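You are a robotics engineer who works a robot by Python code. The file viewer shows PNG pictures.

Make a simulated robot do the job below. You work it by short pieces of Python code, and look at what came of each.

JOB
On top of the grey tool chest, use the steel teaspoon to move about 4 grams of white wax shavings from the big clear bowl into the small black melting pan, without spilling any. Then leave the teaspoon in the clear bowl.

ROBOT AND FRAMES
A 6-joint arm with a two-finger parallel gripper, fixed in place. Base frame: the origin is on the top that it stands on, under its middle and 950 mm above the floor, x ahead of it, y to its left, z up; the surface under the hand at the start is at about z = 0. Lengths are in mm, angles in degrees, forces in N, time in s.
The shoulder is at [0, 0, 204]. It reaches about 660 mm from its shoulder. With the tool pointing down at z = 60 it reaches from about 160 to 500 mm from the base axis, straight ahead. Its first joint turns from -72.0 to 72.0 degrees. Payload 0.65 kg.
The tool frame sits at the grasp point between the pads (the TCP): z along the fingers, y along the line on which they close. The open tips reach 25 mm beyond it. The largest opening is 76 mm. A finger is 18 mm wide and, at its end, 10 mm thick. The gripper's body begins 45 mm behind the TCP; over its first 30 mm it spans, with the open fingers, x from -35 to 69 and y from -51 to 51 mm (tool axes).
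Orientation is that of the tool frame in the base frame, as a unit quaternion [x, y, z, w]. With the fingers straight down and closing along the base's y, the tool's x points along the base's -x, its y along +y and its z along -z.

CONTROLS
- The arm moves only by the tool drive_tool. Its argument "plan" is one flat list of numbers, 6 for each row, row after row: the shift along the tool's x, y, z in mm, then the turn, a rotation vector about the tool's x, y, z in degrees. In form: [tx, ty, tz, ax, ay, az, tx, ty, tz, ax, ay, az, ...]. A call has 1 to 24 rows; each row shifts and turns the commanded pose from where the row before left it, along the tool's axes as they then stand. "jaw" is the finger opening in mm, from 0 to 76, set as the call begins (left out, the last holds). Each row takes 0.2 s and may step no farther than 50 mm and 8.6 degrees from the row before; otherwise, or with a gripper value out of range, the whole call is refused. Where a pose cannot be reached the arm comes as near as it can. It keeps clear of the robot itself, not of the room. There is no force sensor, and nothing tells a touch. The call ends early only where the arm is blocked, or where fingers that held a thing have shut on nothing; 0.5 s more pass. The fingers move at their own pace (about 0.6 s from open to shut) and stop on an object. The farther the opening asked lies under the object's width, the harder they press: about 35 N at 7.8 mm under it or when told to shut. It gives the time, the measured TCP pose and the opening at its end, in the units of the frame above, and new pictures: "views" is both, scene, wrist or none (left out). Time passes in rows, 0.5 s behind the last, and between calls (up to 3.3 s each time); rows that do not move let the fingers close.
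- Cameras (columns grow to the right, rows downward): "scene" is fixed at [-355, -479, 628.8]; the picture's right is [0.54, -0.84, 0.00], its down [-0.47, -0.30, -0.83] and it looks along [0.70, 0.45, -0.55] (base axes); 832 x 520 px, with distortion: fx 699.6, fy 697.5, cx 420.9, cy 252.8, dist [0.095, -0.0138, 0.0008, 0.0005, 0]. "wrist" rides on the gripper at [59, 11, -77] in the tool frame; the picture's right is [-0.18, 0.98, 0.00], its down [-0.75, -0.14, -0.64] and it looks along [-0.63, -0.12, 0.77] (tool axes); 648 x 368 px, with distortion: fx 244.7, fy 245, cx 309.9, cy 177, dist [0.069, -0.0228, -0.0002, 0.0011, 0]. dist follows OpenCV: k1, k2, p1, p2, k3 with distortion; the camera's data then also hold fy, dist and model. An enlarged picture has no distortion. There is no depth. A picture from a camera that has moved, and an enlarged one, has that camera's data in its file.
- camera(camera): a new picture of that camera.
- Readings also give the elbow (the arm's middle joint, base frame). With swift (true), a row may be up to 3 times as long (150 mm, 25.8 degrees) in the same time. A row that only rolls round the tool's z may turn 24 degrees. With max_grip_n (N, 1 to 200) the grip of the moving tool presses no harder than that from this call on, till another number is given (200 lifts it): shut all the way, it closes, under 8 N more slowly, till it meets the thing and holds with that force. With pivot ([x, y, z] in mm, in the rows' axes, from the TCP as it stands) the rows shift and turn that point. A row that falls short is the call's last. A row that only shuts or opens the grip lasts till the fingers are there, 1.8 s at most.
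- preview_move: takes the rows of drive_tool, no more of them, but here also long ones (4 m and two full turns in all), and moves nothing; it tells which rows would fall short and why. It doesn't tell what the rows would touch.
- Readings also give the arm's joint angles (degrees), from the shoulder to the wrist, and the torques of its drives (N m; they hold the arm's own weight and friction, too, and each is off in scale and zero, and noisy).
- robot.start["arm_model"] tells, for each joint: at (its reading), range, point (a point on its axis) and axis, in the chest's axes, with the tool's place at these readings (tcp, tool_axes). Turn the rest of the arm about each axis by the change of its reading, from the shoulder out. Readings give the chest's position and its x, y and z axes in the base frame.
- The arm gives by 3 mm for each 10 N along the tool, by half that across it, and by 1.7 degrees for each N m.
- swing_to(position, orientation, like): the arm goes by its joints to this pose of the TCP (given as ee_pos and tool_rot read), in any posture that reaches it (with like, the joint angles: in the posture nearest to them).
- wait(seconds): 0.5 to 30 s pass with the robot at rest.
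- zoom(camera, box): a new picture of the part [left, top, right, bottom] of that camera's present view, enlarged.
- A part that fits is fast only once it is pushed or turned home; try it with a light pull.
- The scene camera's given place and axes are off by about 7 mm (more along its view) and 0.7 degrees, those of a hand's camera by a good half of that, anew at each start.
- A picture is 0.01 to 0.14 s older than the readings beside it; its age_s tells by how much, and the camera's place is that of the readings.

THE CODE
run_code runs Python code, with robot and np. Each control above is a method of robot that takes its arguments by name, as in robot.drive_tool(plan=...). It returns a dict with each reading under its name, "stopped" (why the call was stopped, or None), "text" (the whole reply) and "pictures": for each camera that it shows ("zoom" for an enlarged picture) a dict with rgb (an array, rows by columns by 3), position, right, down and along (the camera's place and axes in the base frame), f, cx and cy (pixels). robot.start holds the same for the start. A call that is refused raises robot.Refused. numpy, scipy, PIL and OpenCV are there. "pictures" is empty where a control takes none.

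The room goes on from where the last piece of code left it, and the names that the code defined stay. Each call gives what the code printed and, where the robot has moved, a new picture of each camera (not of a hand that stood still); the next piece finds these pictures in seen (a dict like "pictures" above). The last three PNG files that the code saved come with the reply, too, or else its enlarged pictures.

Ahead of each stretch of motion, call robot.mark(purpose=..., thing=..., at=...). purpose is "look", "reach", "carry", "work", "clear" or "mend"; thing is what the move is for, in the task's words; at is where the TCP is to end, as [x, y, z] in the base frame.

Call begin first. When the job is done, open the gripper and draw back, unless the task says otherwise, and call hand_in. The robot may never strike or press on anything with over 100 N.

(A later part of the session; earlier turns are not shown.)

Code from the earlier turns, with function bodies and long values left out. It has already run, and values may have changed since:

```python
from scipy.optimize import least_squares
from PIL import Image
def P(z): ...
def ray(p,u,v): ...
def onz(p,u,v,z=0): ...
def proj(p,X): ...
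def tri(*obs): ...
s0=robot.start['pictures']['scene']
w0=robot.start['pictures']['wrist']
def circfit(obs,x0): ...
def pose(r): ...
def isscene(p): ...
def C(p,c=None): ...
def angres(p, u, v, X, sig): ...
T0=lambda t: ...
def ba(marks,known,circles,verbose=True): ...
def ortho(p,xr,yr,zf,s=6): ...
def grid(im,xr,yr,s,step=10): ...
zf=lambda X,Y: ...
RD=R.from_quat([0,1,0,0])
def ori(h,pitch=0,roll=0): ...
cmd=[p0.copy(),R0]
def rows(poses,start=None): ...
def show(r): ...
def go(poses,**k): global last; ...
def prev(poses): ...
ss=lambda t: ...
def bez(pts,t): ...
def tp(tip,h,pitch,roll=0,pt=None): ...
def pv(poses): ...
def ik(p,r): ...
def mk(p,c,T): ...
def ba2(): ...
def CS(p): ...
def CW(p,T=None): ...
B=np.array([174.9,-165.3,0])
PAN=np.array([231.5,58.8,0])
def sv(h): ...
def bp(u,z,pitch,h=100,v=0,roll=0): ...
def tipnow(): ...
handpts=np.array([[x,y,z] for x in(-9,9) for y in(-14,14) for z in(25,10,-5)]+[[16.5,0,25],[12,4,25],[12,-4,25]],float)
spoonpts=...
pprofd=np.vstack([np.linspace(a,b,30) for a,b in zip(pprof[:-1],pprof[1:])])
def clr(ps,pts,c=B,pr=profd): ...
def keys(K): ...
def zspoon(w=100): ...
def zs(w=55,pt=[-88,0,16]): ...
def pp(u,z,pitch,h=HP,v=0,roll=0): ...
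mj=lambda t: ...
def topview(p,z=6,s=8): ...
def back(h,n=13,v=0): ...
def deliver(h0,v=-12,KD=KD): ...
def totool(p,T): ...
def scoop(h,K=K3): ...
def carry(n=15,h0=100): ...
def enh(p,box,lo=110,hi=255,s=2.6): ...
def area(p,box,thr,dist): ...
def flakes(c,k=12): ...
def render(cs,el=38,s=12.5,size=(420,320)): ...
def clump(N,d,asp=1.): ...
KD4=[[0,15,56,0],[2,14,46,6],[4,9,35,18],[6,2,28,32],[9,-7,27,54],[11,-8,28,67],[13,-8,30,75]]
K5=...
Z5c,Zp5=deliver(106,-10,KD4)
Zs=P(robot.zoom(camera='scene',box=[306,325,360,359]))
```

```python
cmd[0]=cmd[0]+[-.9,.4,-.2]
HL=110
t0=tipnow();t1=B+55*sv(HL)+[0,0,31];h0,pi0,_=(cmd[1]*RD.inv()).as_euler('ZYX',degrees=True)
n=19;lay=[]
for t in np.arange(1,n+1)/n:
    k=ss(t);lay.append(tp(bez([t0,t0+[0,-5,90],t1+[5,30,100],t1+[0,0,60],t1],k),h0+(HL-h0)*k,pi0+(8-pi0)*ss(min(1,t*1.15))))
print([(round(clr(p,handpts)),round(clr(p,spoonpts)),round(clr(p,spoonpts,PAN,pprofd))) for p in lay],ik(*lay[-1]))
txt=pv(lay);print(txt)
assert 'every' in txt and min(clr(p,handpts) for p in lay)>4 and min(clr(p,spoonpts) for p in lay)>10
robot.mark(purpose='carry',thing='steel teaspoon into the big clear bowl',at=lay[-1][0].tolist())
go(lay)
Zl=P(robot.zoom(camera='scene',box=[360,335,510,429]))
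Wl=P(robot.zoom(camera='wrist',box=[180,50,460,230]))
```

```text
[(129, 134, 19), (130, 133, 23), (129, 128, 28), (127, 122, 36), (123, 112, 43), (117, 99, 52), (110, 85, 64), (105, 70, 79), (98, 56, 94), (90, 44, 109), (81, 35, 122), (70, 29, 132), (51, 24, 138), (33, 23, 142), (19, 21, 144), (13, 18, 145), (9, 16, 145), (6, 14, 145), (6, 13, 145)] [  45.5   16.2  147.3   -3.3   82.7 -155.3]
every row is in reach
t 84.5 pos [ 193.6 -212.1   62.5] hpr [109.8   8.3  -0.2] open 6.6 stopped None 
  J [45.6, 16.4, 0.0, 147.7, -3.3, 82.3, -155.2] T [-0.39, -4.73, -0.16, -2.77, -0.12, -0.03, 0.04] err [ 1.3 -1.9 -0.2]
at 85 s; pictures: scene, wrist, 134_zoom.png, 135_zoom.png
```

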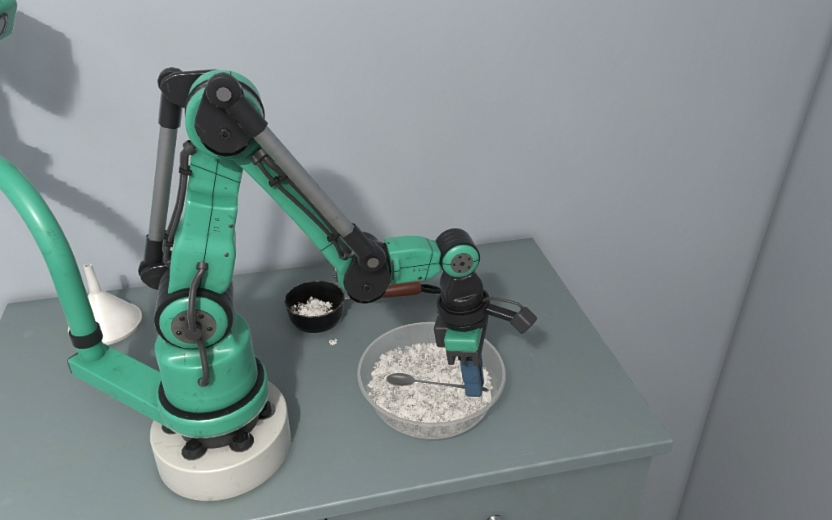

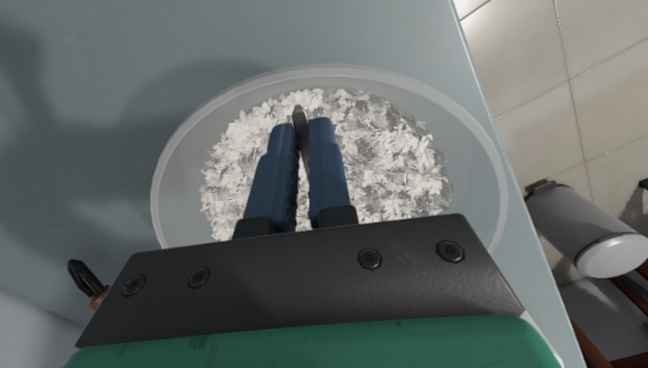

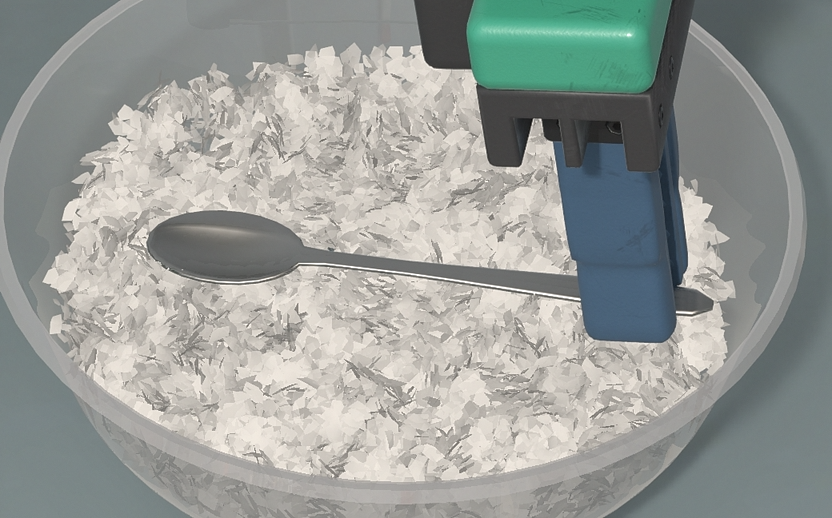

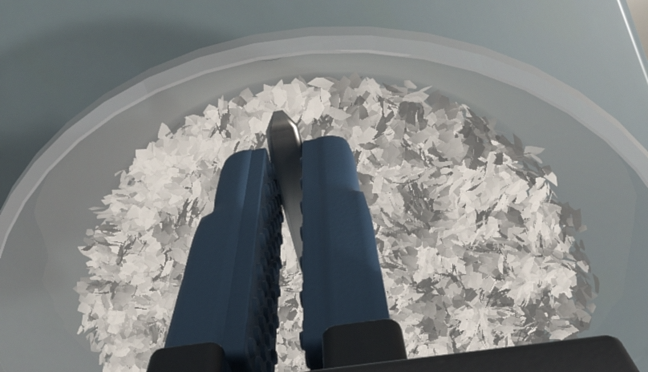

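```python
cmd[0]=cmd[0]+[.7,-1,-.1]
st=[bp(56,27.5,9,HL),bp(56,25.5,9,HL)]
print([clr(p,handpts) for p in st],[(p[0]+p[1].apply(handpts))[:,2].min() for p in st])
robot.mark(purpose='carry',thing='steel teaspoon into the big clear bowl',at=st[-1][0].tolist())
go(st)
up=cmd[0]+[0,3,62]
robot.mark(purpose='clear',thing='steel teaspoon',at=up.tolist())
a=cmd[0].copy()
go([(a,cmd[1])]*4+[(a+(up-a)*ss(t),ori(HL,9-5*ss(t))) for t in np.arange(1,6)/5],jaw=20)
Zl2=P(robot.zoom(camera='scene',box=[350,325,520,440]))
Wl2=P(robot.zoom(camera='wrist',box=[180,50,460,230]))
CR=onz(CS(Zs),416,260,2.5);print(CR,ik(CR*[1,1,0]+[0,0,25.3],ori(60)))
```

```text
[np.float64(6.282231872103311), np.float64(5.492941580618635)] [np.float64(34.85085361666141), np.float64(32.85085361666141)]
t 85.4 pos [ 193.  -209.8   58.5] hpr [109.8   9.1  -0.1] open 6.6 stopped None 
  J [45.2, 16.9, 0.0, 149.5, -3.8, 81.7, -154.7] T [0.43, -4.25, -0.15, -2.53, 0.01, -0.15, -0.02] err [ 1.2 -1.1 -0.5]
t 88.1 pos [ 190.9 -205.2  120. ] hpr [109.9   4.5  -0. ] open 20.1 stopped None 
  J [46.0, 2.1, 0.0, 126.0, -1.8, 86.0, -155.8] T [-0.17, -3.91, -0.15, -3.29, -0.03, -0.09, 0.05] err [-0.9  0.5 -1. ]
[202.1   6.4   2.5] [ -1.8  21.6 171.6   0.   90.  -58.2]
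at 88 s; pictures: scene, wrist, 139_zoom.png, 140_zoom.png
```

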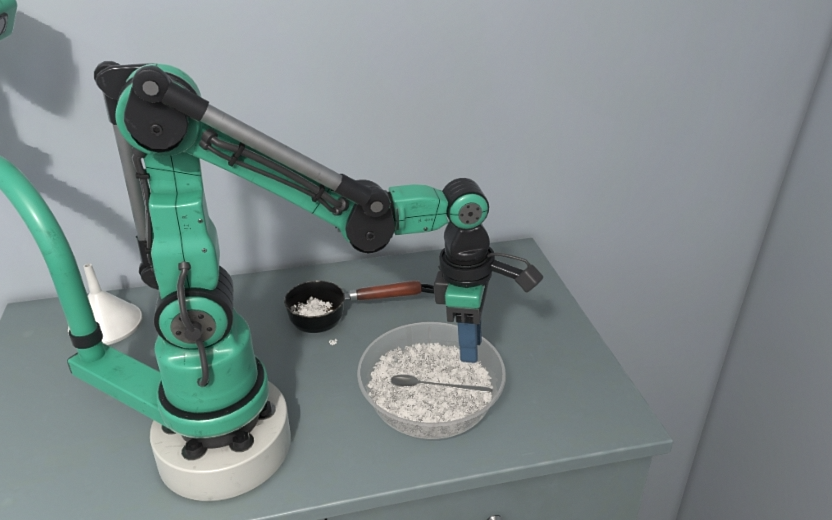

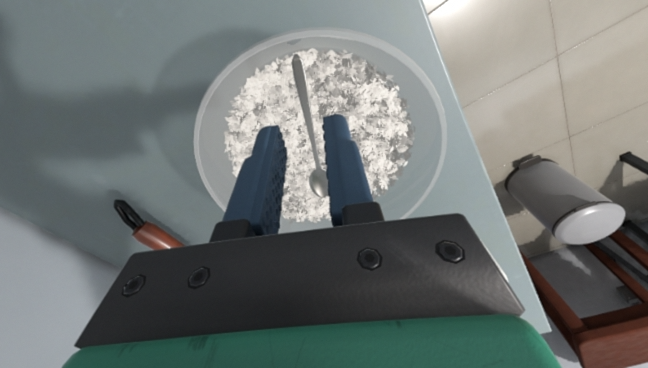

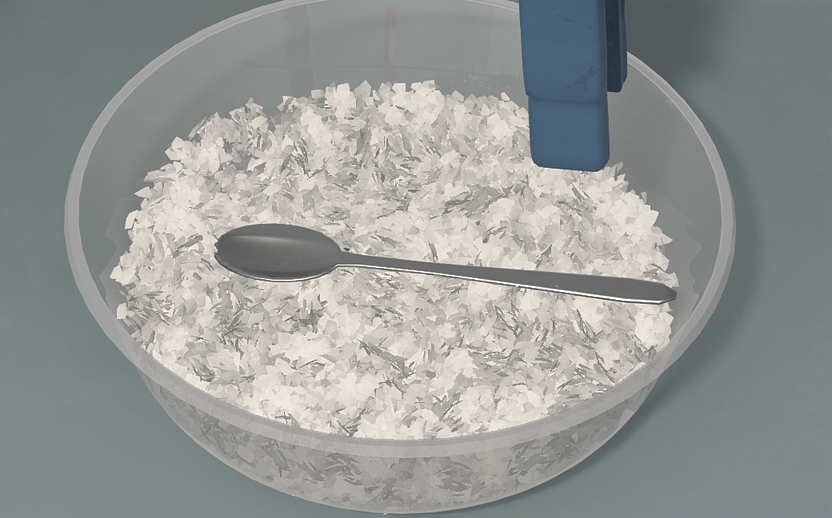

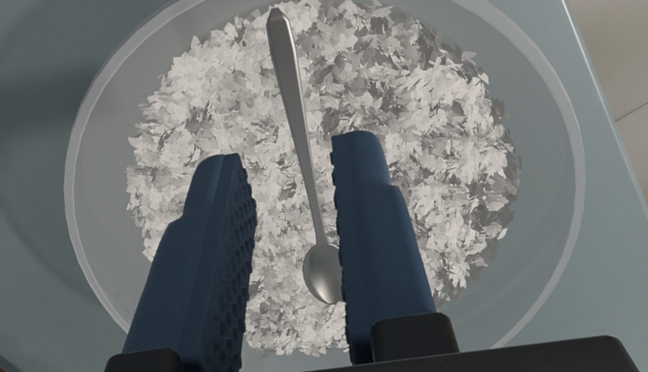

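```python
HC,PC=45,11
PT=np.array([-4.,0,23.2])   # pinch point in the tool
pick=tp([CR[0],CR[1],2.9],HC,PC,pt=PT)
fing=np.array([[x,y,z] for x in(-9,9) for y in(-21,-14,-8,8,14,21) for z in np.arange(-30,26,2.5)])
print(ik(*pick),clr(pick,fing,PAN,pprofd),(pick[0]+pick[1].apply(fing))[:,2].min())
pre=pick[0]+[0,0,48]-6*sv(HC)
a=cmd[0].copy();n=13
path=[(bez([a,a+[0,60,25],pre+[0,-25,60],pre],ss(t)),ori(HL+(HC-HL)*ss(t),4+(PC-4)*ss(t))) for t in np.arange(1,n+1)/n]
print(min(clr(p,fing) for p in path),min(clr(p,fing,PAN,pprofd) for p in path))
txt=pv(path+[pick]);print(txt)
assert 'every' in txt
robot.mark(purpose='mend',thing='dropped crumb of wax shavings',at=pick[0].tolist())
go(path,jaw=16)
Wm=P(robot.zoom(camera='wrist',box=[230,50,400,160]))
Wm2=P(robot.zoom(camera='wrist',box=[190,120,420,250]))
Zm=P(robot.zoom(camera='scene',box=[260,270,400,358]))
```

```text
[ -7.4  24.9 167.5  -6.8  98.7 -38.1] 4.222652524542072 0.17902609291147797
38.7070932873941 20.949464400531827
every row is in reach
t 91.5 pos [199.5   2.9  74.6] hpr [45.  11.  -0.2] open 15.6 stopped None 
  J [-6.5, 3.5, 0.0, 146.6, -7.1, 98.5, -39.0] T [0.15, -3.31, -0.16, -2.66, -0.08, 0.14, -0.01] err [1.3 0.4 0.2]
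at 92 s; pictures: scene, wrist, 144_zoom.png, 145_zoom.png, 146_zoom.png
```

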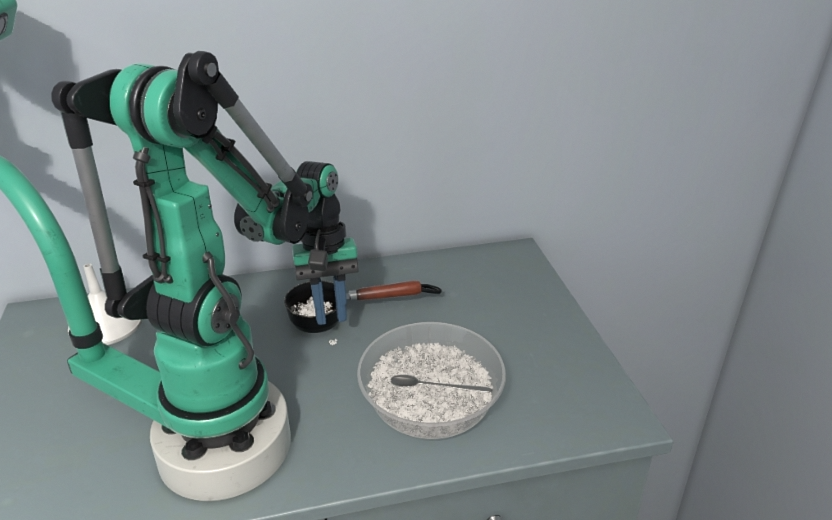

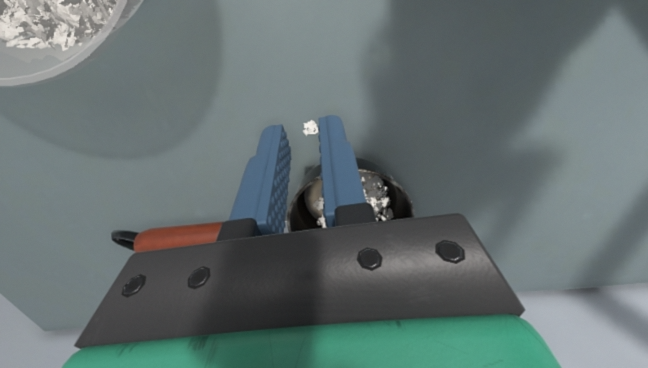

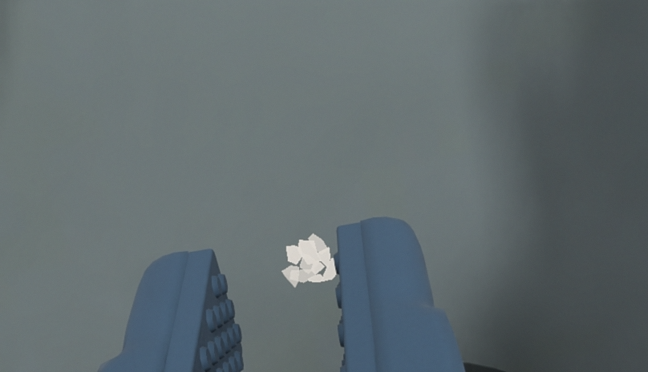

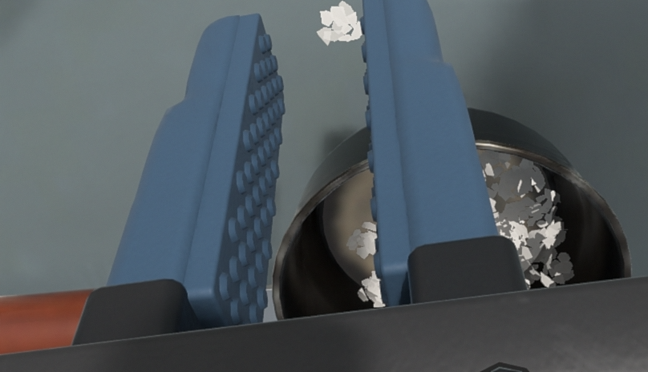

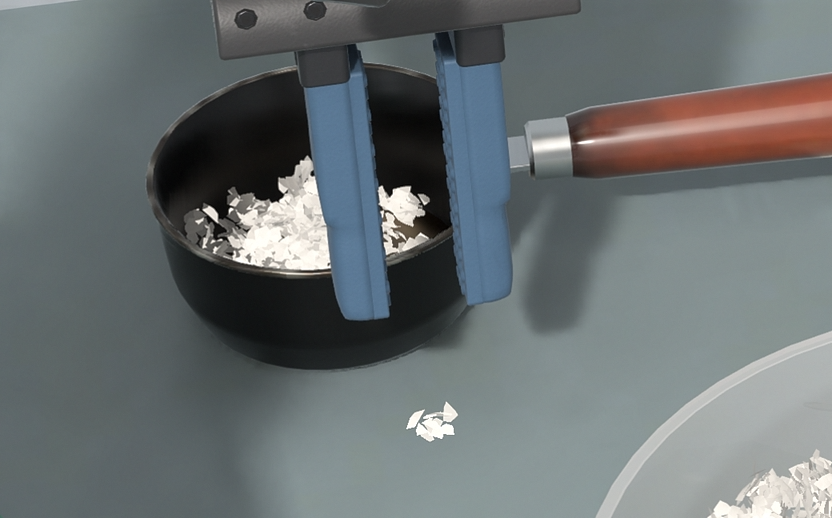

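```python
def fitT(x):
    T=(cmd[0]+x[:3],cmd[1]);r=list((T[0]-np.array(last['ee_pos']))/1.3)+list(x[:3]/1.5)
    X=x[3:6]
    r+=angres(CS(Zs),416,260,X,.6)+angres(CW(Wm,T),310,261,X,.6)+[(X[2]-2.7)/.7]
    r+=angres(CS(Zm),389,318,T[0]+T[1].apply([9,8.7,25]),.5)+angres(CS(Zm),467,304,T[0]+T[1].apply([9,-8.7,25]),.5)
    for uv in[(273,300),(310,188),(490,141),(580,178),(631,260)]:
        r.append(np.linalg.norm(onz(CW(Wm2,T),*uv,36.4)[:2]-PAN[:2])-41.7)
    return np.array(r)
s=least_squares(fitT,np.r_[0,0,0,CR]);print(s.x,s.fun)
dT=s.x[:3];CR2=s.x[3:]
for h,pi,px in((45,11,-4),(45,13,-5),(40,12,-5),(38,12,-5.5),(50,14,-5),(45,14,-5.5)):
    pk=tp([CR2[0],CR2[1],0],h,pi,pt=np.array([px,0,23.]));pk=(pk[0]-[0,0,(pk[0]+pk[1].apply(fing))[:,2].min()-.2],pk[1])
    print(h,pi,px,ik(*pk),clr(pk,fing,PAN,pprofd))
print(ik(cmd[0]+dT,cmd[1]))
```

```text
[ -0.5  -0.2  -0.1 202.1   6.5   2.6] [-1.4 -0.4 -0.2 -0.3 -0.1 -0.1 -0.2 -0.2 -0.2 -0.1 -0.1 -0.4 -0.6  0.1  0.7 -0.4  0.9 -1.  -1.1 -0.2]
45 11 -4 [ -7.4  24.8 167.5  -6.8  98.7 -38.1] 4.202707393589539
45 13 -5 [ -8.2  25.8 167.1  -7.9 100.4 -37.5] 3.9713735176747478
40 12 -5 [ -7.1  25.4 167.1  -6.6 100.1 -33.5] 2.906639052510093
38 12 -5.5 [ -6.8  25.5 167.   -6.3 100.2 -31.8] 2.675867210500119
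50 14 -5 [ -9.4  26.1 167.3  -9.2 100.6 -41.5] 4.60474901401827
45 14 -5.5 [ -8.6  26.3 166.9  -8.4 101.2 -37.2] 3.860469742880349
[ -6.4   2.9 145.9  -6.9  98.6 -39.1]
at 92 s; pictures: none, as the robot has not moved
```

```python
cmd[0]=cmd[0]+dT
fing2=np.array([[x,y,z] for x in(-9,9) for y in(-17,-8,8,17) for z in np.arange(-30,26,2.5)])
pk=tp([CR2[0],CR2[1],0],47,12,2.5,pt=np.array([-5.,0,23.5]));pk=(pk[0]-[0,0,(pk[0]+pk[1].apply(fing2))[:,2].min()-.1],pk[1])
print(ik(*pk),clr(pk,fing,PAN,pprofd),pk[1].inv().apply(CR2-pk[0]))
a=cmd[0].copy()
path=[(bez([a,a*[1,1,0]+[0,0,40],pk[0]],ss(t)),ori(45+2*ss(t),11+ss(t),2.5*ss(t))) for t in np.arange(1,8)/7]
txt=pv(path);print(txt,[round(clr(p,fing,PAN,pprofd),1) for p in path]);assert 'every' in txt
robot.mark(purpose='mend',thing='dropped crumb of wax shavings',at=pk[0].tolist())
go(path)
Wn=P(robot.zoom(camera='wrist',box=[240,100,380,190]))
Zn=P(robot.zoom(camera='scene',box=[275,285,395,360]))
```

```text
[ -6.4  25.5 166.3  -6.  100.7 -40.9] 5.112408095075507 [-5.1 -0.  24. ]
every row is in reach [np.float64(19.5), np.float64(17.2), np.float64(14.5), np.float64(11.4), np.float64(8.4), np.float64(6.0), np.float64(5.1)]
t 93.5 pos [204.5   5.9  28. ] hpr [46.6 12.1  2. ] open 15.6 stopped None 
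  J [-6.6, 26.0, 0.0, 166.7, -6.2, 100.6, -40.5] T [0.09, -3.92, -0.16, -1.44, -0.08, 0.1, 0.02] err [1.7 0.1 0.9]
at 94 s; pictures: scene, wrist, 150_zoom.png, 151_zoom.png
```

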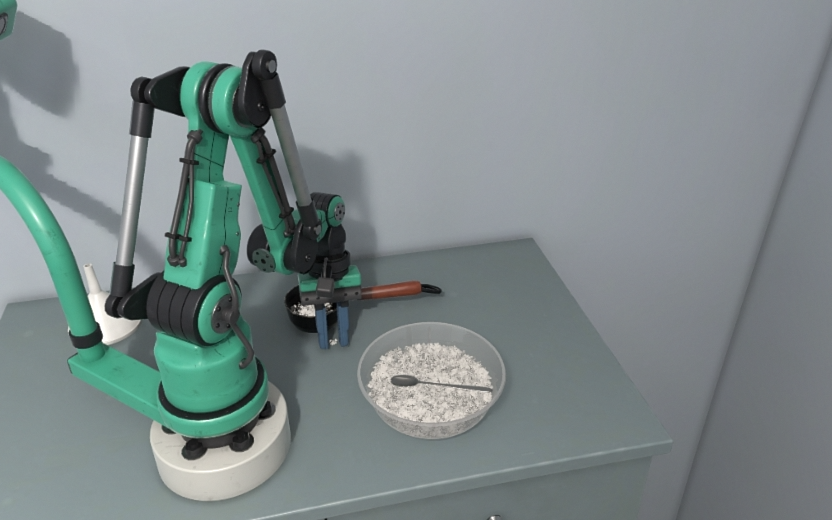

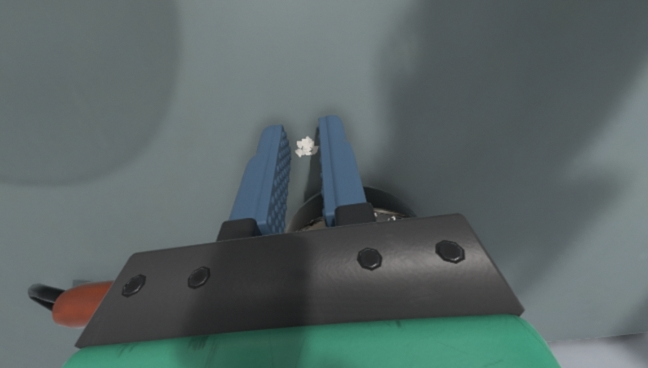

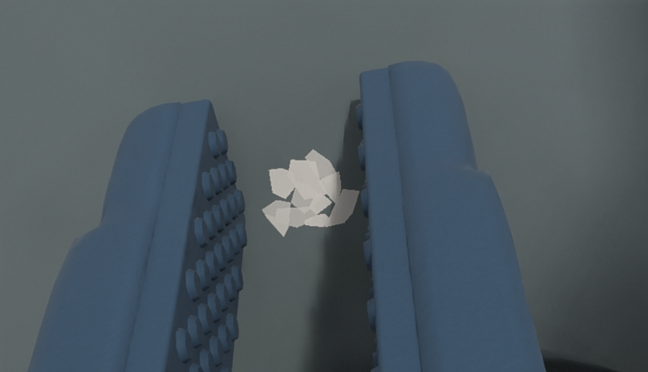

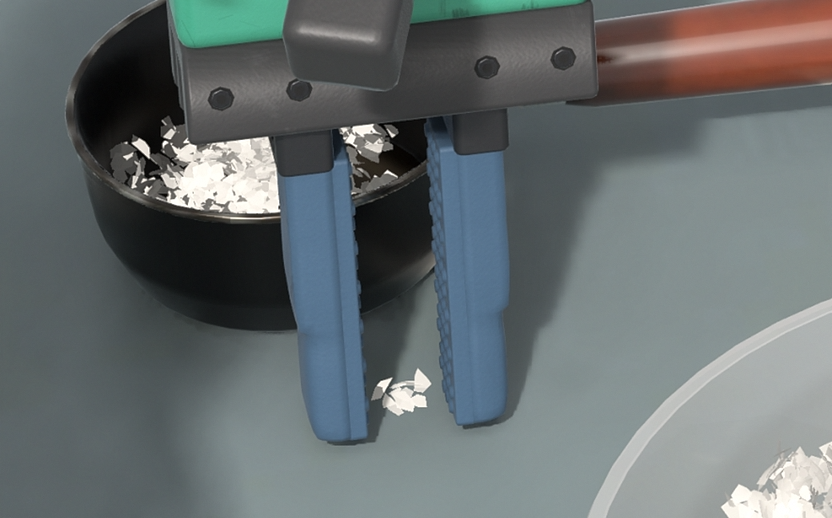

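```python
def fitT(x):
    T=(cmd[0]+x[:3],cmd[1]);r=list((T[0]-np.array(last['ee_pos']))/1.3)+list(x[:3]/1.2)
    r+=angres(CW(Wn,T),310,195,CR2,.6)
    r+=angres(CS(Zn),367,439,T[0]+T[1].apply([9,8.7,25]),.5)+angres(CS(Zn),456,425,T[0]+T[1].apply([9,-8.7,25]),.5)
    return np.array(r)
s=least_squares(fitT,np.zeros(3));print(s.x,s.fun)
cmd[0]=cmd[0]+s.x
low=(cmd[0]+cmd[1].apply(fing2))[:,2].min();print(low,cmd[1].inv().apply(CR2-cmd[0]))
dz=-float(np.clip(low,0,1))
go([(cmd[0]+[0,0,dz],cmd[1])]*4,jaw=3.2,max_grip_n=4)
Wn=P(robot.zoom(camera='wrist',box=[240,100,380,190]))
Zn2=P(robot.zoom(camera='scene',box=[300,315,365,356]))
```

```text
[ 0.  -0.1  0.1] [-1.3 -0.1 -0.6  0.  -0.1  0.  -0.2 -0.4  0.1 -0.5  0.3  0.4]
0.15115987634684913 [-5.1  0.1 24.1]
t 95.3 pos [203.3   5.5  27.5] hpr [46.6 12.1  2. ] open 3.8 stopped None 
  J [-6.6, 25.7, 0.0, 166.4, -6.2, 100.6, -40.5] T [0.08, -3.95, -0.09, -1.51, -0.06, 0.07, 0.02] err [ 0.4 -0.2  0.5]
at 96 s; pictures: scene, wrist, 154_zoom.png, 155_zoom.png
```

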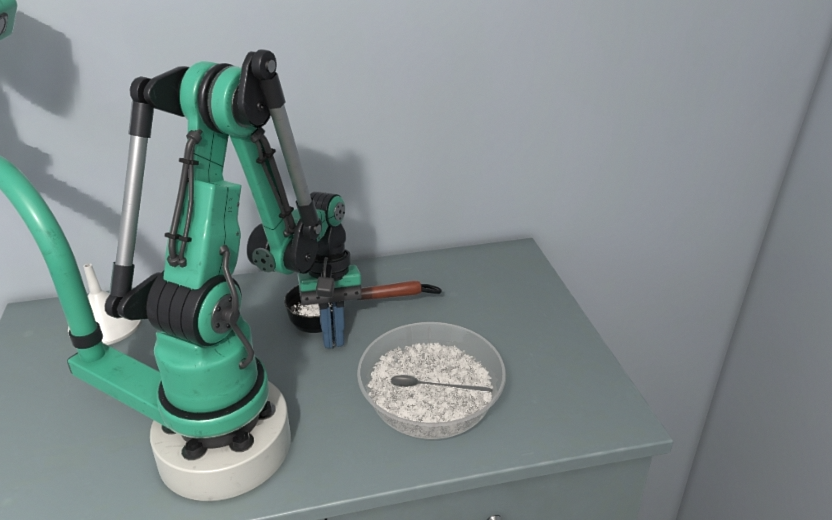

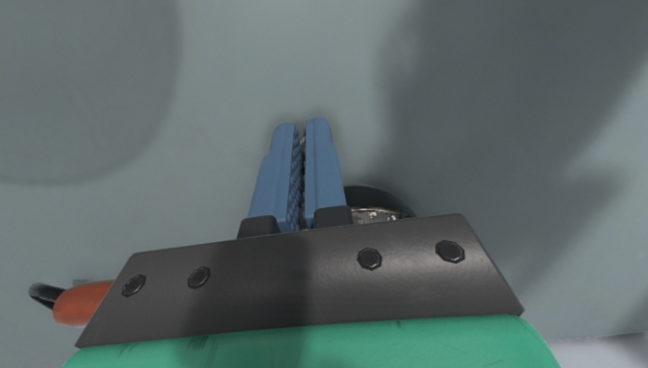

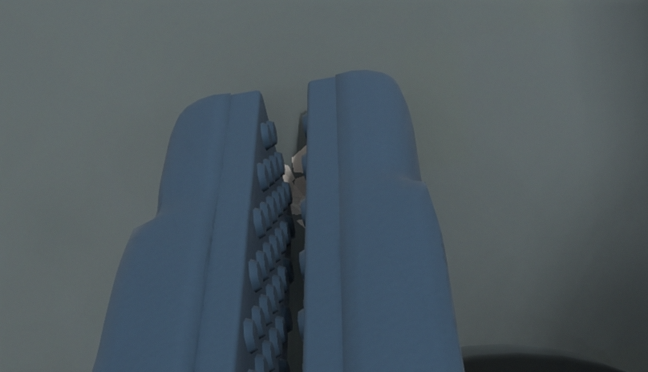

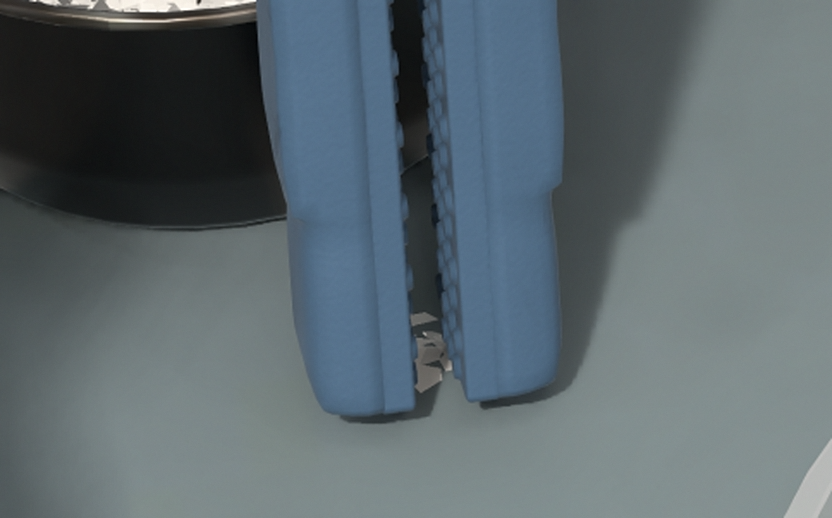

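```python
a=cmd[0].copy();up=a+[-1,-4,26]
robot.mark(purpose='mend',thing='dropped crumb of wax shavings, back to the big clear bowl',at=up.tolist())
go([(a+(up-a)*ss(t),cmd[1]) for t in np.arange(1,6)/5])
Wn=P(robot.zoom(camera='wrist',box=[240,80,380,190]))
Zn3=P(robot.zoom(camera='scene',box=[290,300,380,356]))
```

```text
t 96.9 pos [203.3   0.4  53.1] hpr [46.6 12.1  2. ] open 3.8 stopped None 
  J [-5.6, 14.7, 0.0, 155.8, -6.4, 100.5, -41.4] T [-0.07, -3.3, -0.15, -1.93, -0.09, 0.11, 0.04] err [ 1.4 -1.3  0.1]
at 97 s; pictures: scene, wrist, 158_zoom.png, 159_zoom.png
```

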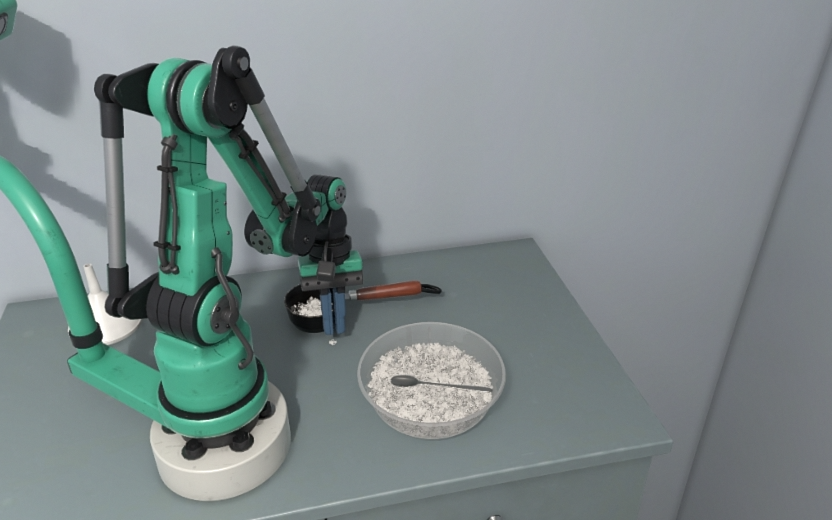

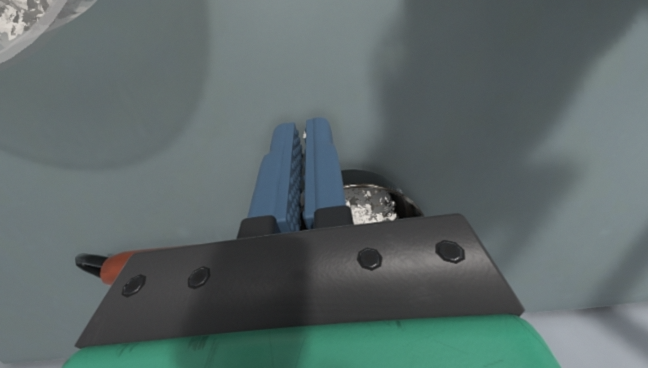

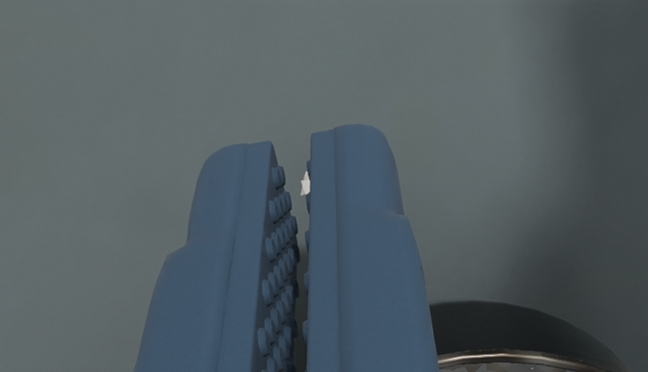

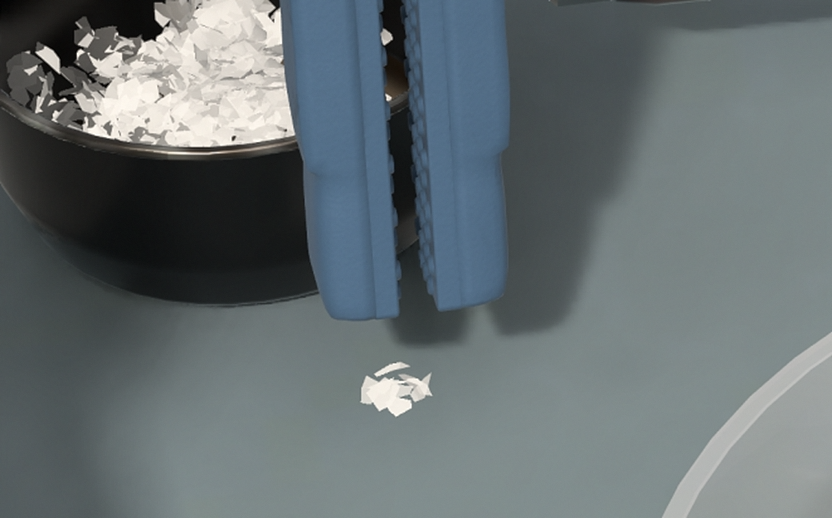

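```python
CR3=onz(CS(Zn3),395,389,2.5);print(CR3)
Wp=P(robot.zoom(camera='wrist',box=[325,160,435,225]))
a=cmd[0].copy();tg=pk[0]+(CR3-CR2)*[1,1,0]+[0,0,-.5]-.8*sv(47)
print(ik(tg,cmd[1]),clr((tg,cmd[1]),fing,PAN,pprofd))
path=[(bez([a,tg*[1,1,0]+[0,0,a[2]-4],tg],ss(t)),cmd[1]) for t in np.arange(1,8)/7]
txt=pv(path);print(txt);assert 'every' in txt
robot.mark(purpose='mend',thing='dropped crumb of wax shavings',at=tg.tolist())
go(path,jaw=14,max_grip_n=10)
go([(cmd[0],cmd[1])]*4,jaw=1.0,max_grip_n=6)
Wn=P(robot.zoom(camera='wrist',box=[240,100,380,190]))
Zn2=P(robot.zoom(camera='scene',box=[300,315,365,356]))
```

```text
[201.9   6.7   2.5]
[ -6.3  25.7 166.7  -6.  100.7 -41. ] 5.741122892138284
every row is in reach
t 99.6 pos [201.6   6.6  26.6] hpr [46.6 12.1  2. ] open 13.8 stopped None 
  J [-6.6, 25.8, 0.0, 167.1, -6.2, 100.6, -40.5] T [0.15, -4.34, -0.14, -1.69, -0.07, 0.11, 0.02] err [-0.5  1.2 -0. ]
t 101.5 pos [202.8   4.6  26.8] hpr [46.6 12.1  2. ] open 0.0 stopped None 
  J [-6.6, 25.8, 0.0, 166.9, -6.2, 100.6, -40.4] T [0.01, -3.84, -0.18, -1.43, -0.06, 0.08, 0.02] err [ 0.7 -0.8  0.2]
at 102 s; pictures: scene, wrist, 161_zoom.png, 165_zoom.png, 166_zoom.png
```

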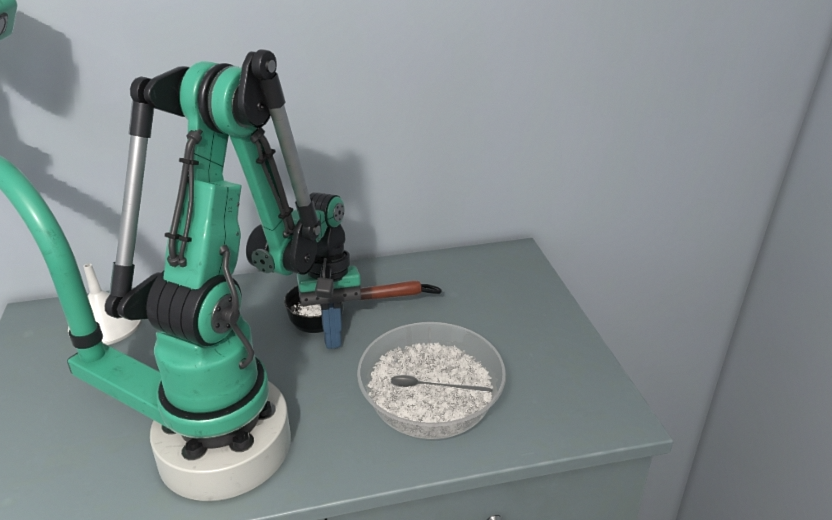

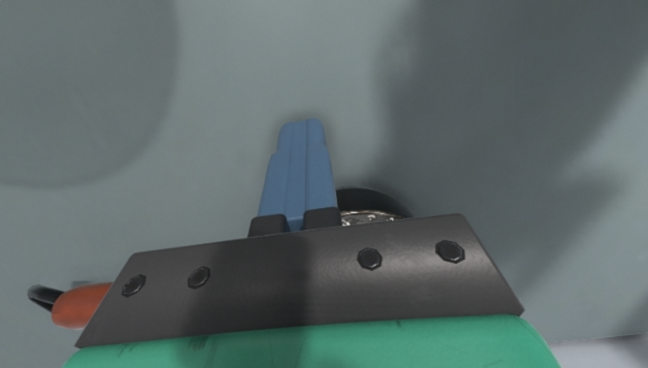

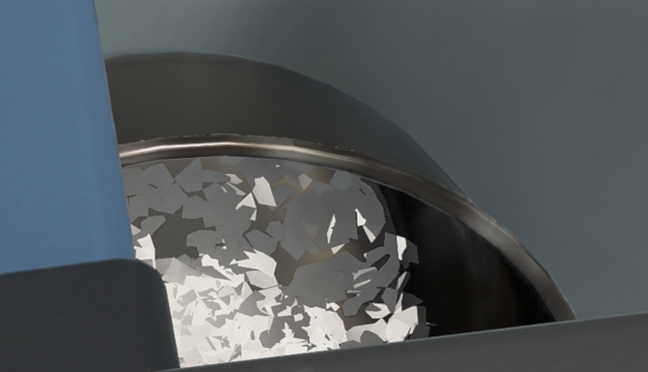

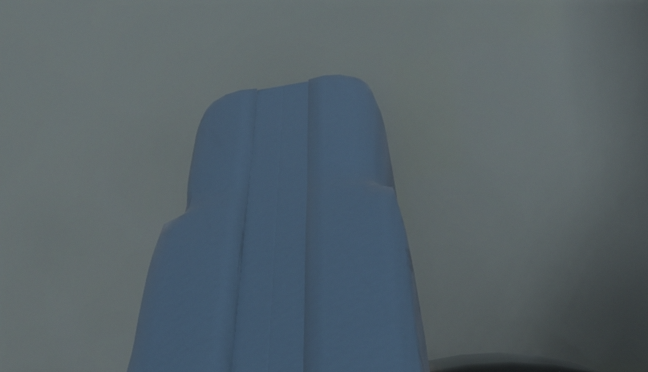

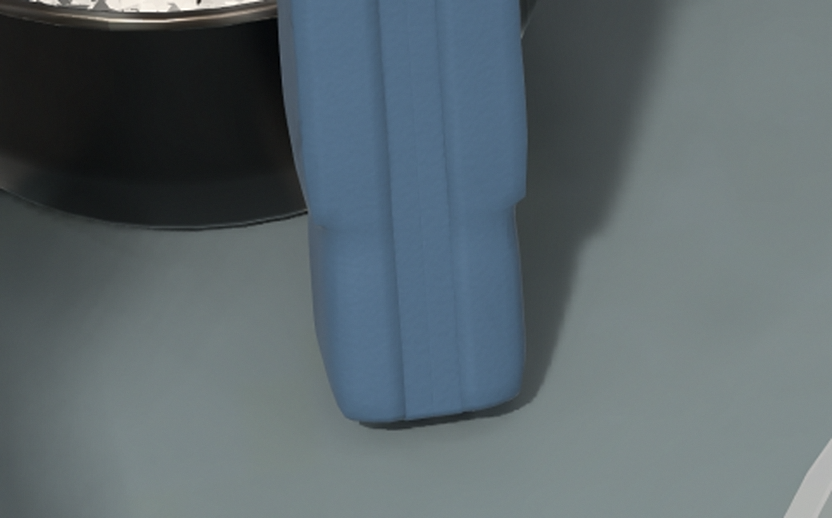

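```python
Tp=(a.copy(),cmd[1])
a=cmd[0].copy();up=a+[-1,-8,34]
robot.mark(purpose='mend',thing='dropped crumb of wax shavings, back to the big clear bowl',at=up.tolist())
go([(bez([a,a+[0,0,20],up],ss(t)),cmd[1]) for t in np.arange(1,7)/6])
Wn=P(robot.zoom(camera='wrist',box=[230,80,450,240]))
Zn3=P(robot.zoom(camera='scene',box=[270,285,400,366]))
```

```text
t 103.2 pos [202.5  -2.3  62.1] hpr [46.6 12.1  2. ] open 0.0 stopped None 
  J [-4.6, 10.9, 0.0, 152.0, -6.6, 100.4, -42.4] T [0.16, -3.7, -0.1, -1.93, -0.11, 0.09, 0.0] err [1.4 0.3 1.5]
at 103 s; pictures: scene, wrist, 169_zoom.png, 170_zoom.png
```

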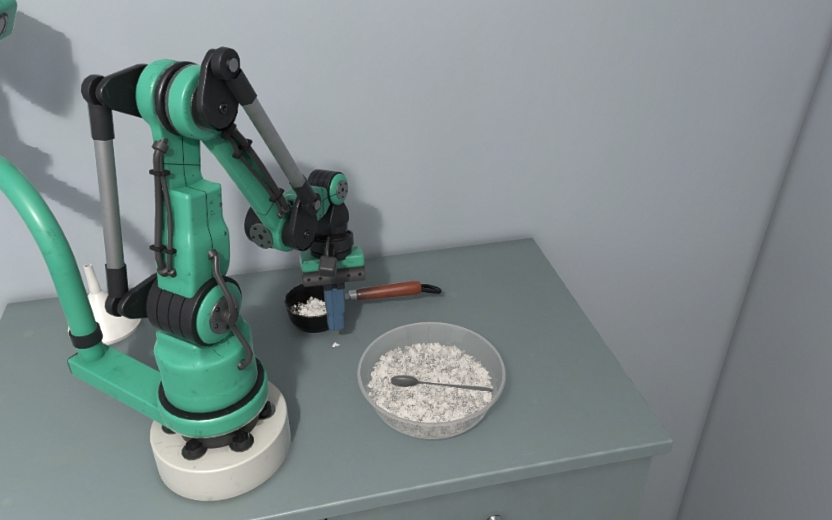

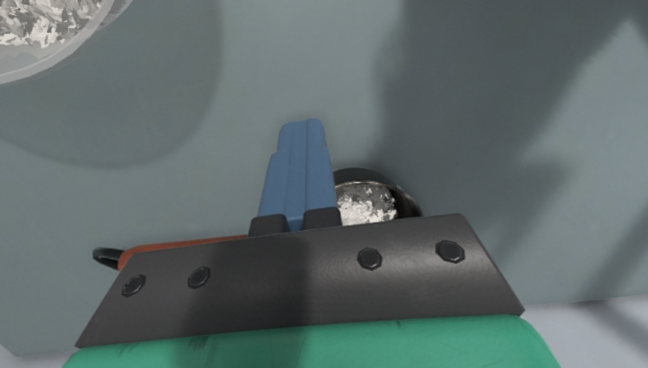

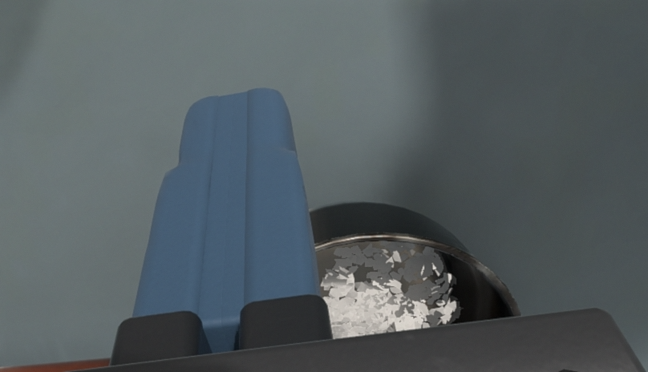

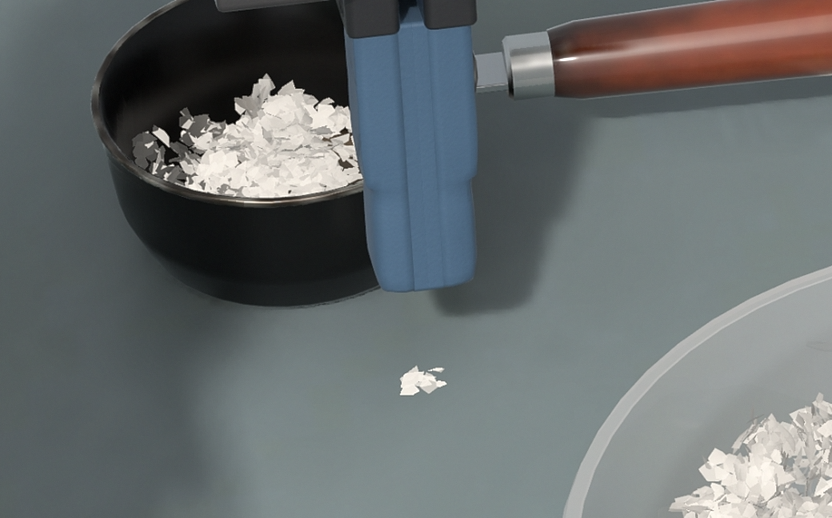

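```python
a=cmd[0].copy();up=np.array([232.,38,185])
path=[(bez([a,a+[0,0,80],up],ss(t)),ori(47,12,2.5*(1-ss(t)))) for t in np.arange(1,9)/8]
txt=pv(path);print(txt);assert 'every' in txt
robot.mark(purpose='clear',thing='hand away from the melting pan and the bowl',at=up.tolist())
go(path,jaw=76,max_grip_n=200)
u,v=proj(CW(w0),PAN+[0,0,10])[0];print(u,v)
Wf=P(robot.zoom(camera='wrist',box=[u-70,v-42,u+70,v+42]))
Zf=P(robot.zoom(camera='scene',box=[250,255,550,450]))
```

```text
every row is in reach
t 105.6 pos [231.6  37.6 185.8] hpr [46.9 12.  -0.2] open 75.4 stopped None 
  J [-13.9, -8.4, 0.0, 105.7, -6.7, 99.8, -33.6] T [-0.25, -2.76, -0.15, -3.45, 0.0, 0.07, 0.05] err [-0.4 -0.4  0.8]
329.1302110986232 104.97722347134909
at 106 s; pictures: scene, wrist, 174_zoom.png, 175_zoom.png
```

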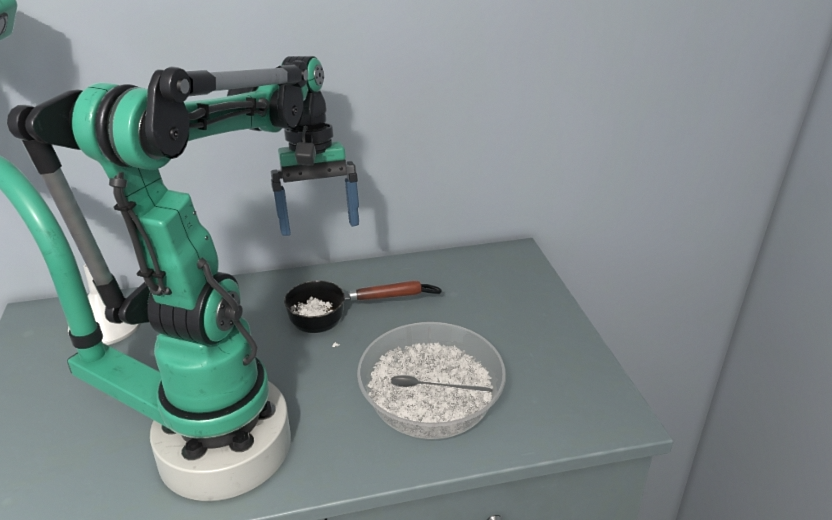

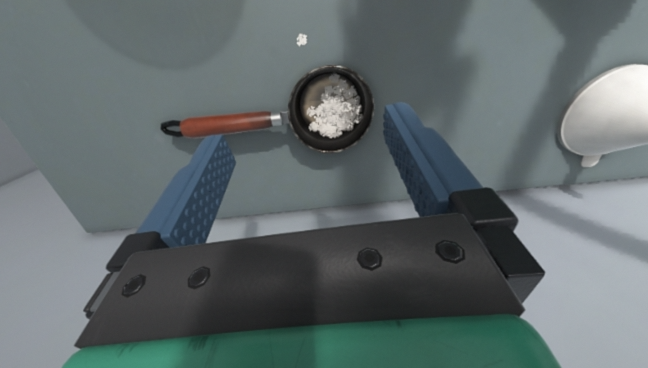

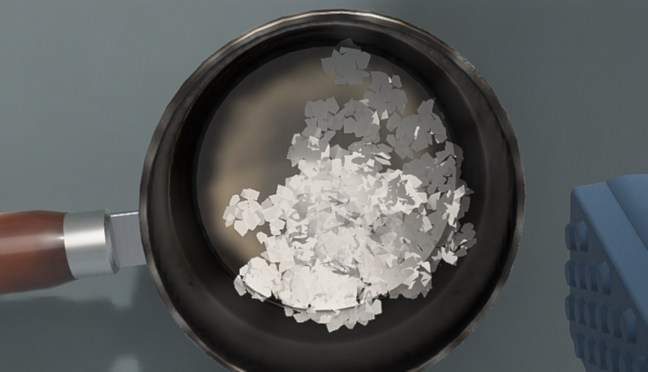

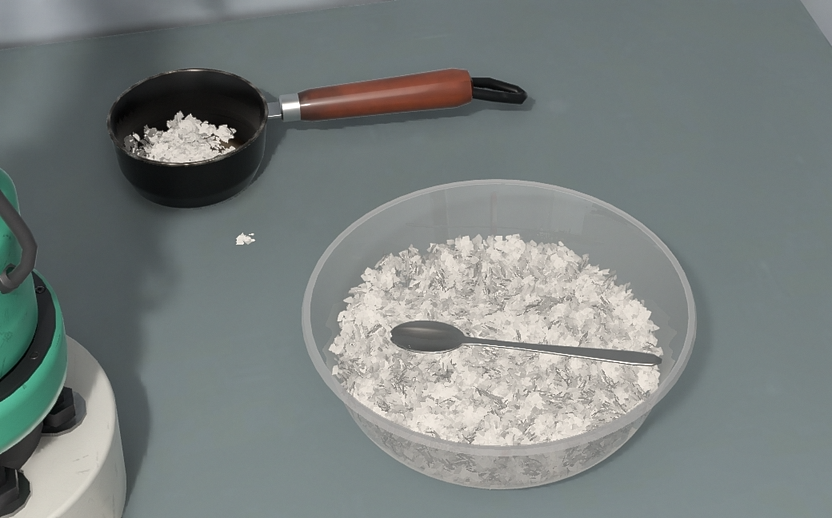

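Request:
hand_in()

```text
Handed in.
```

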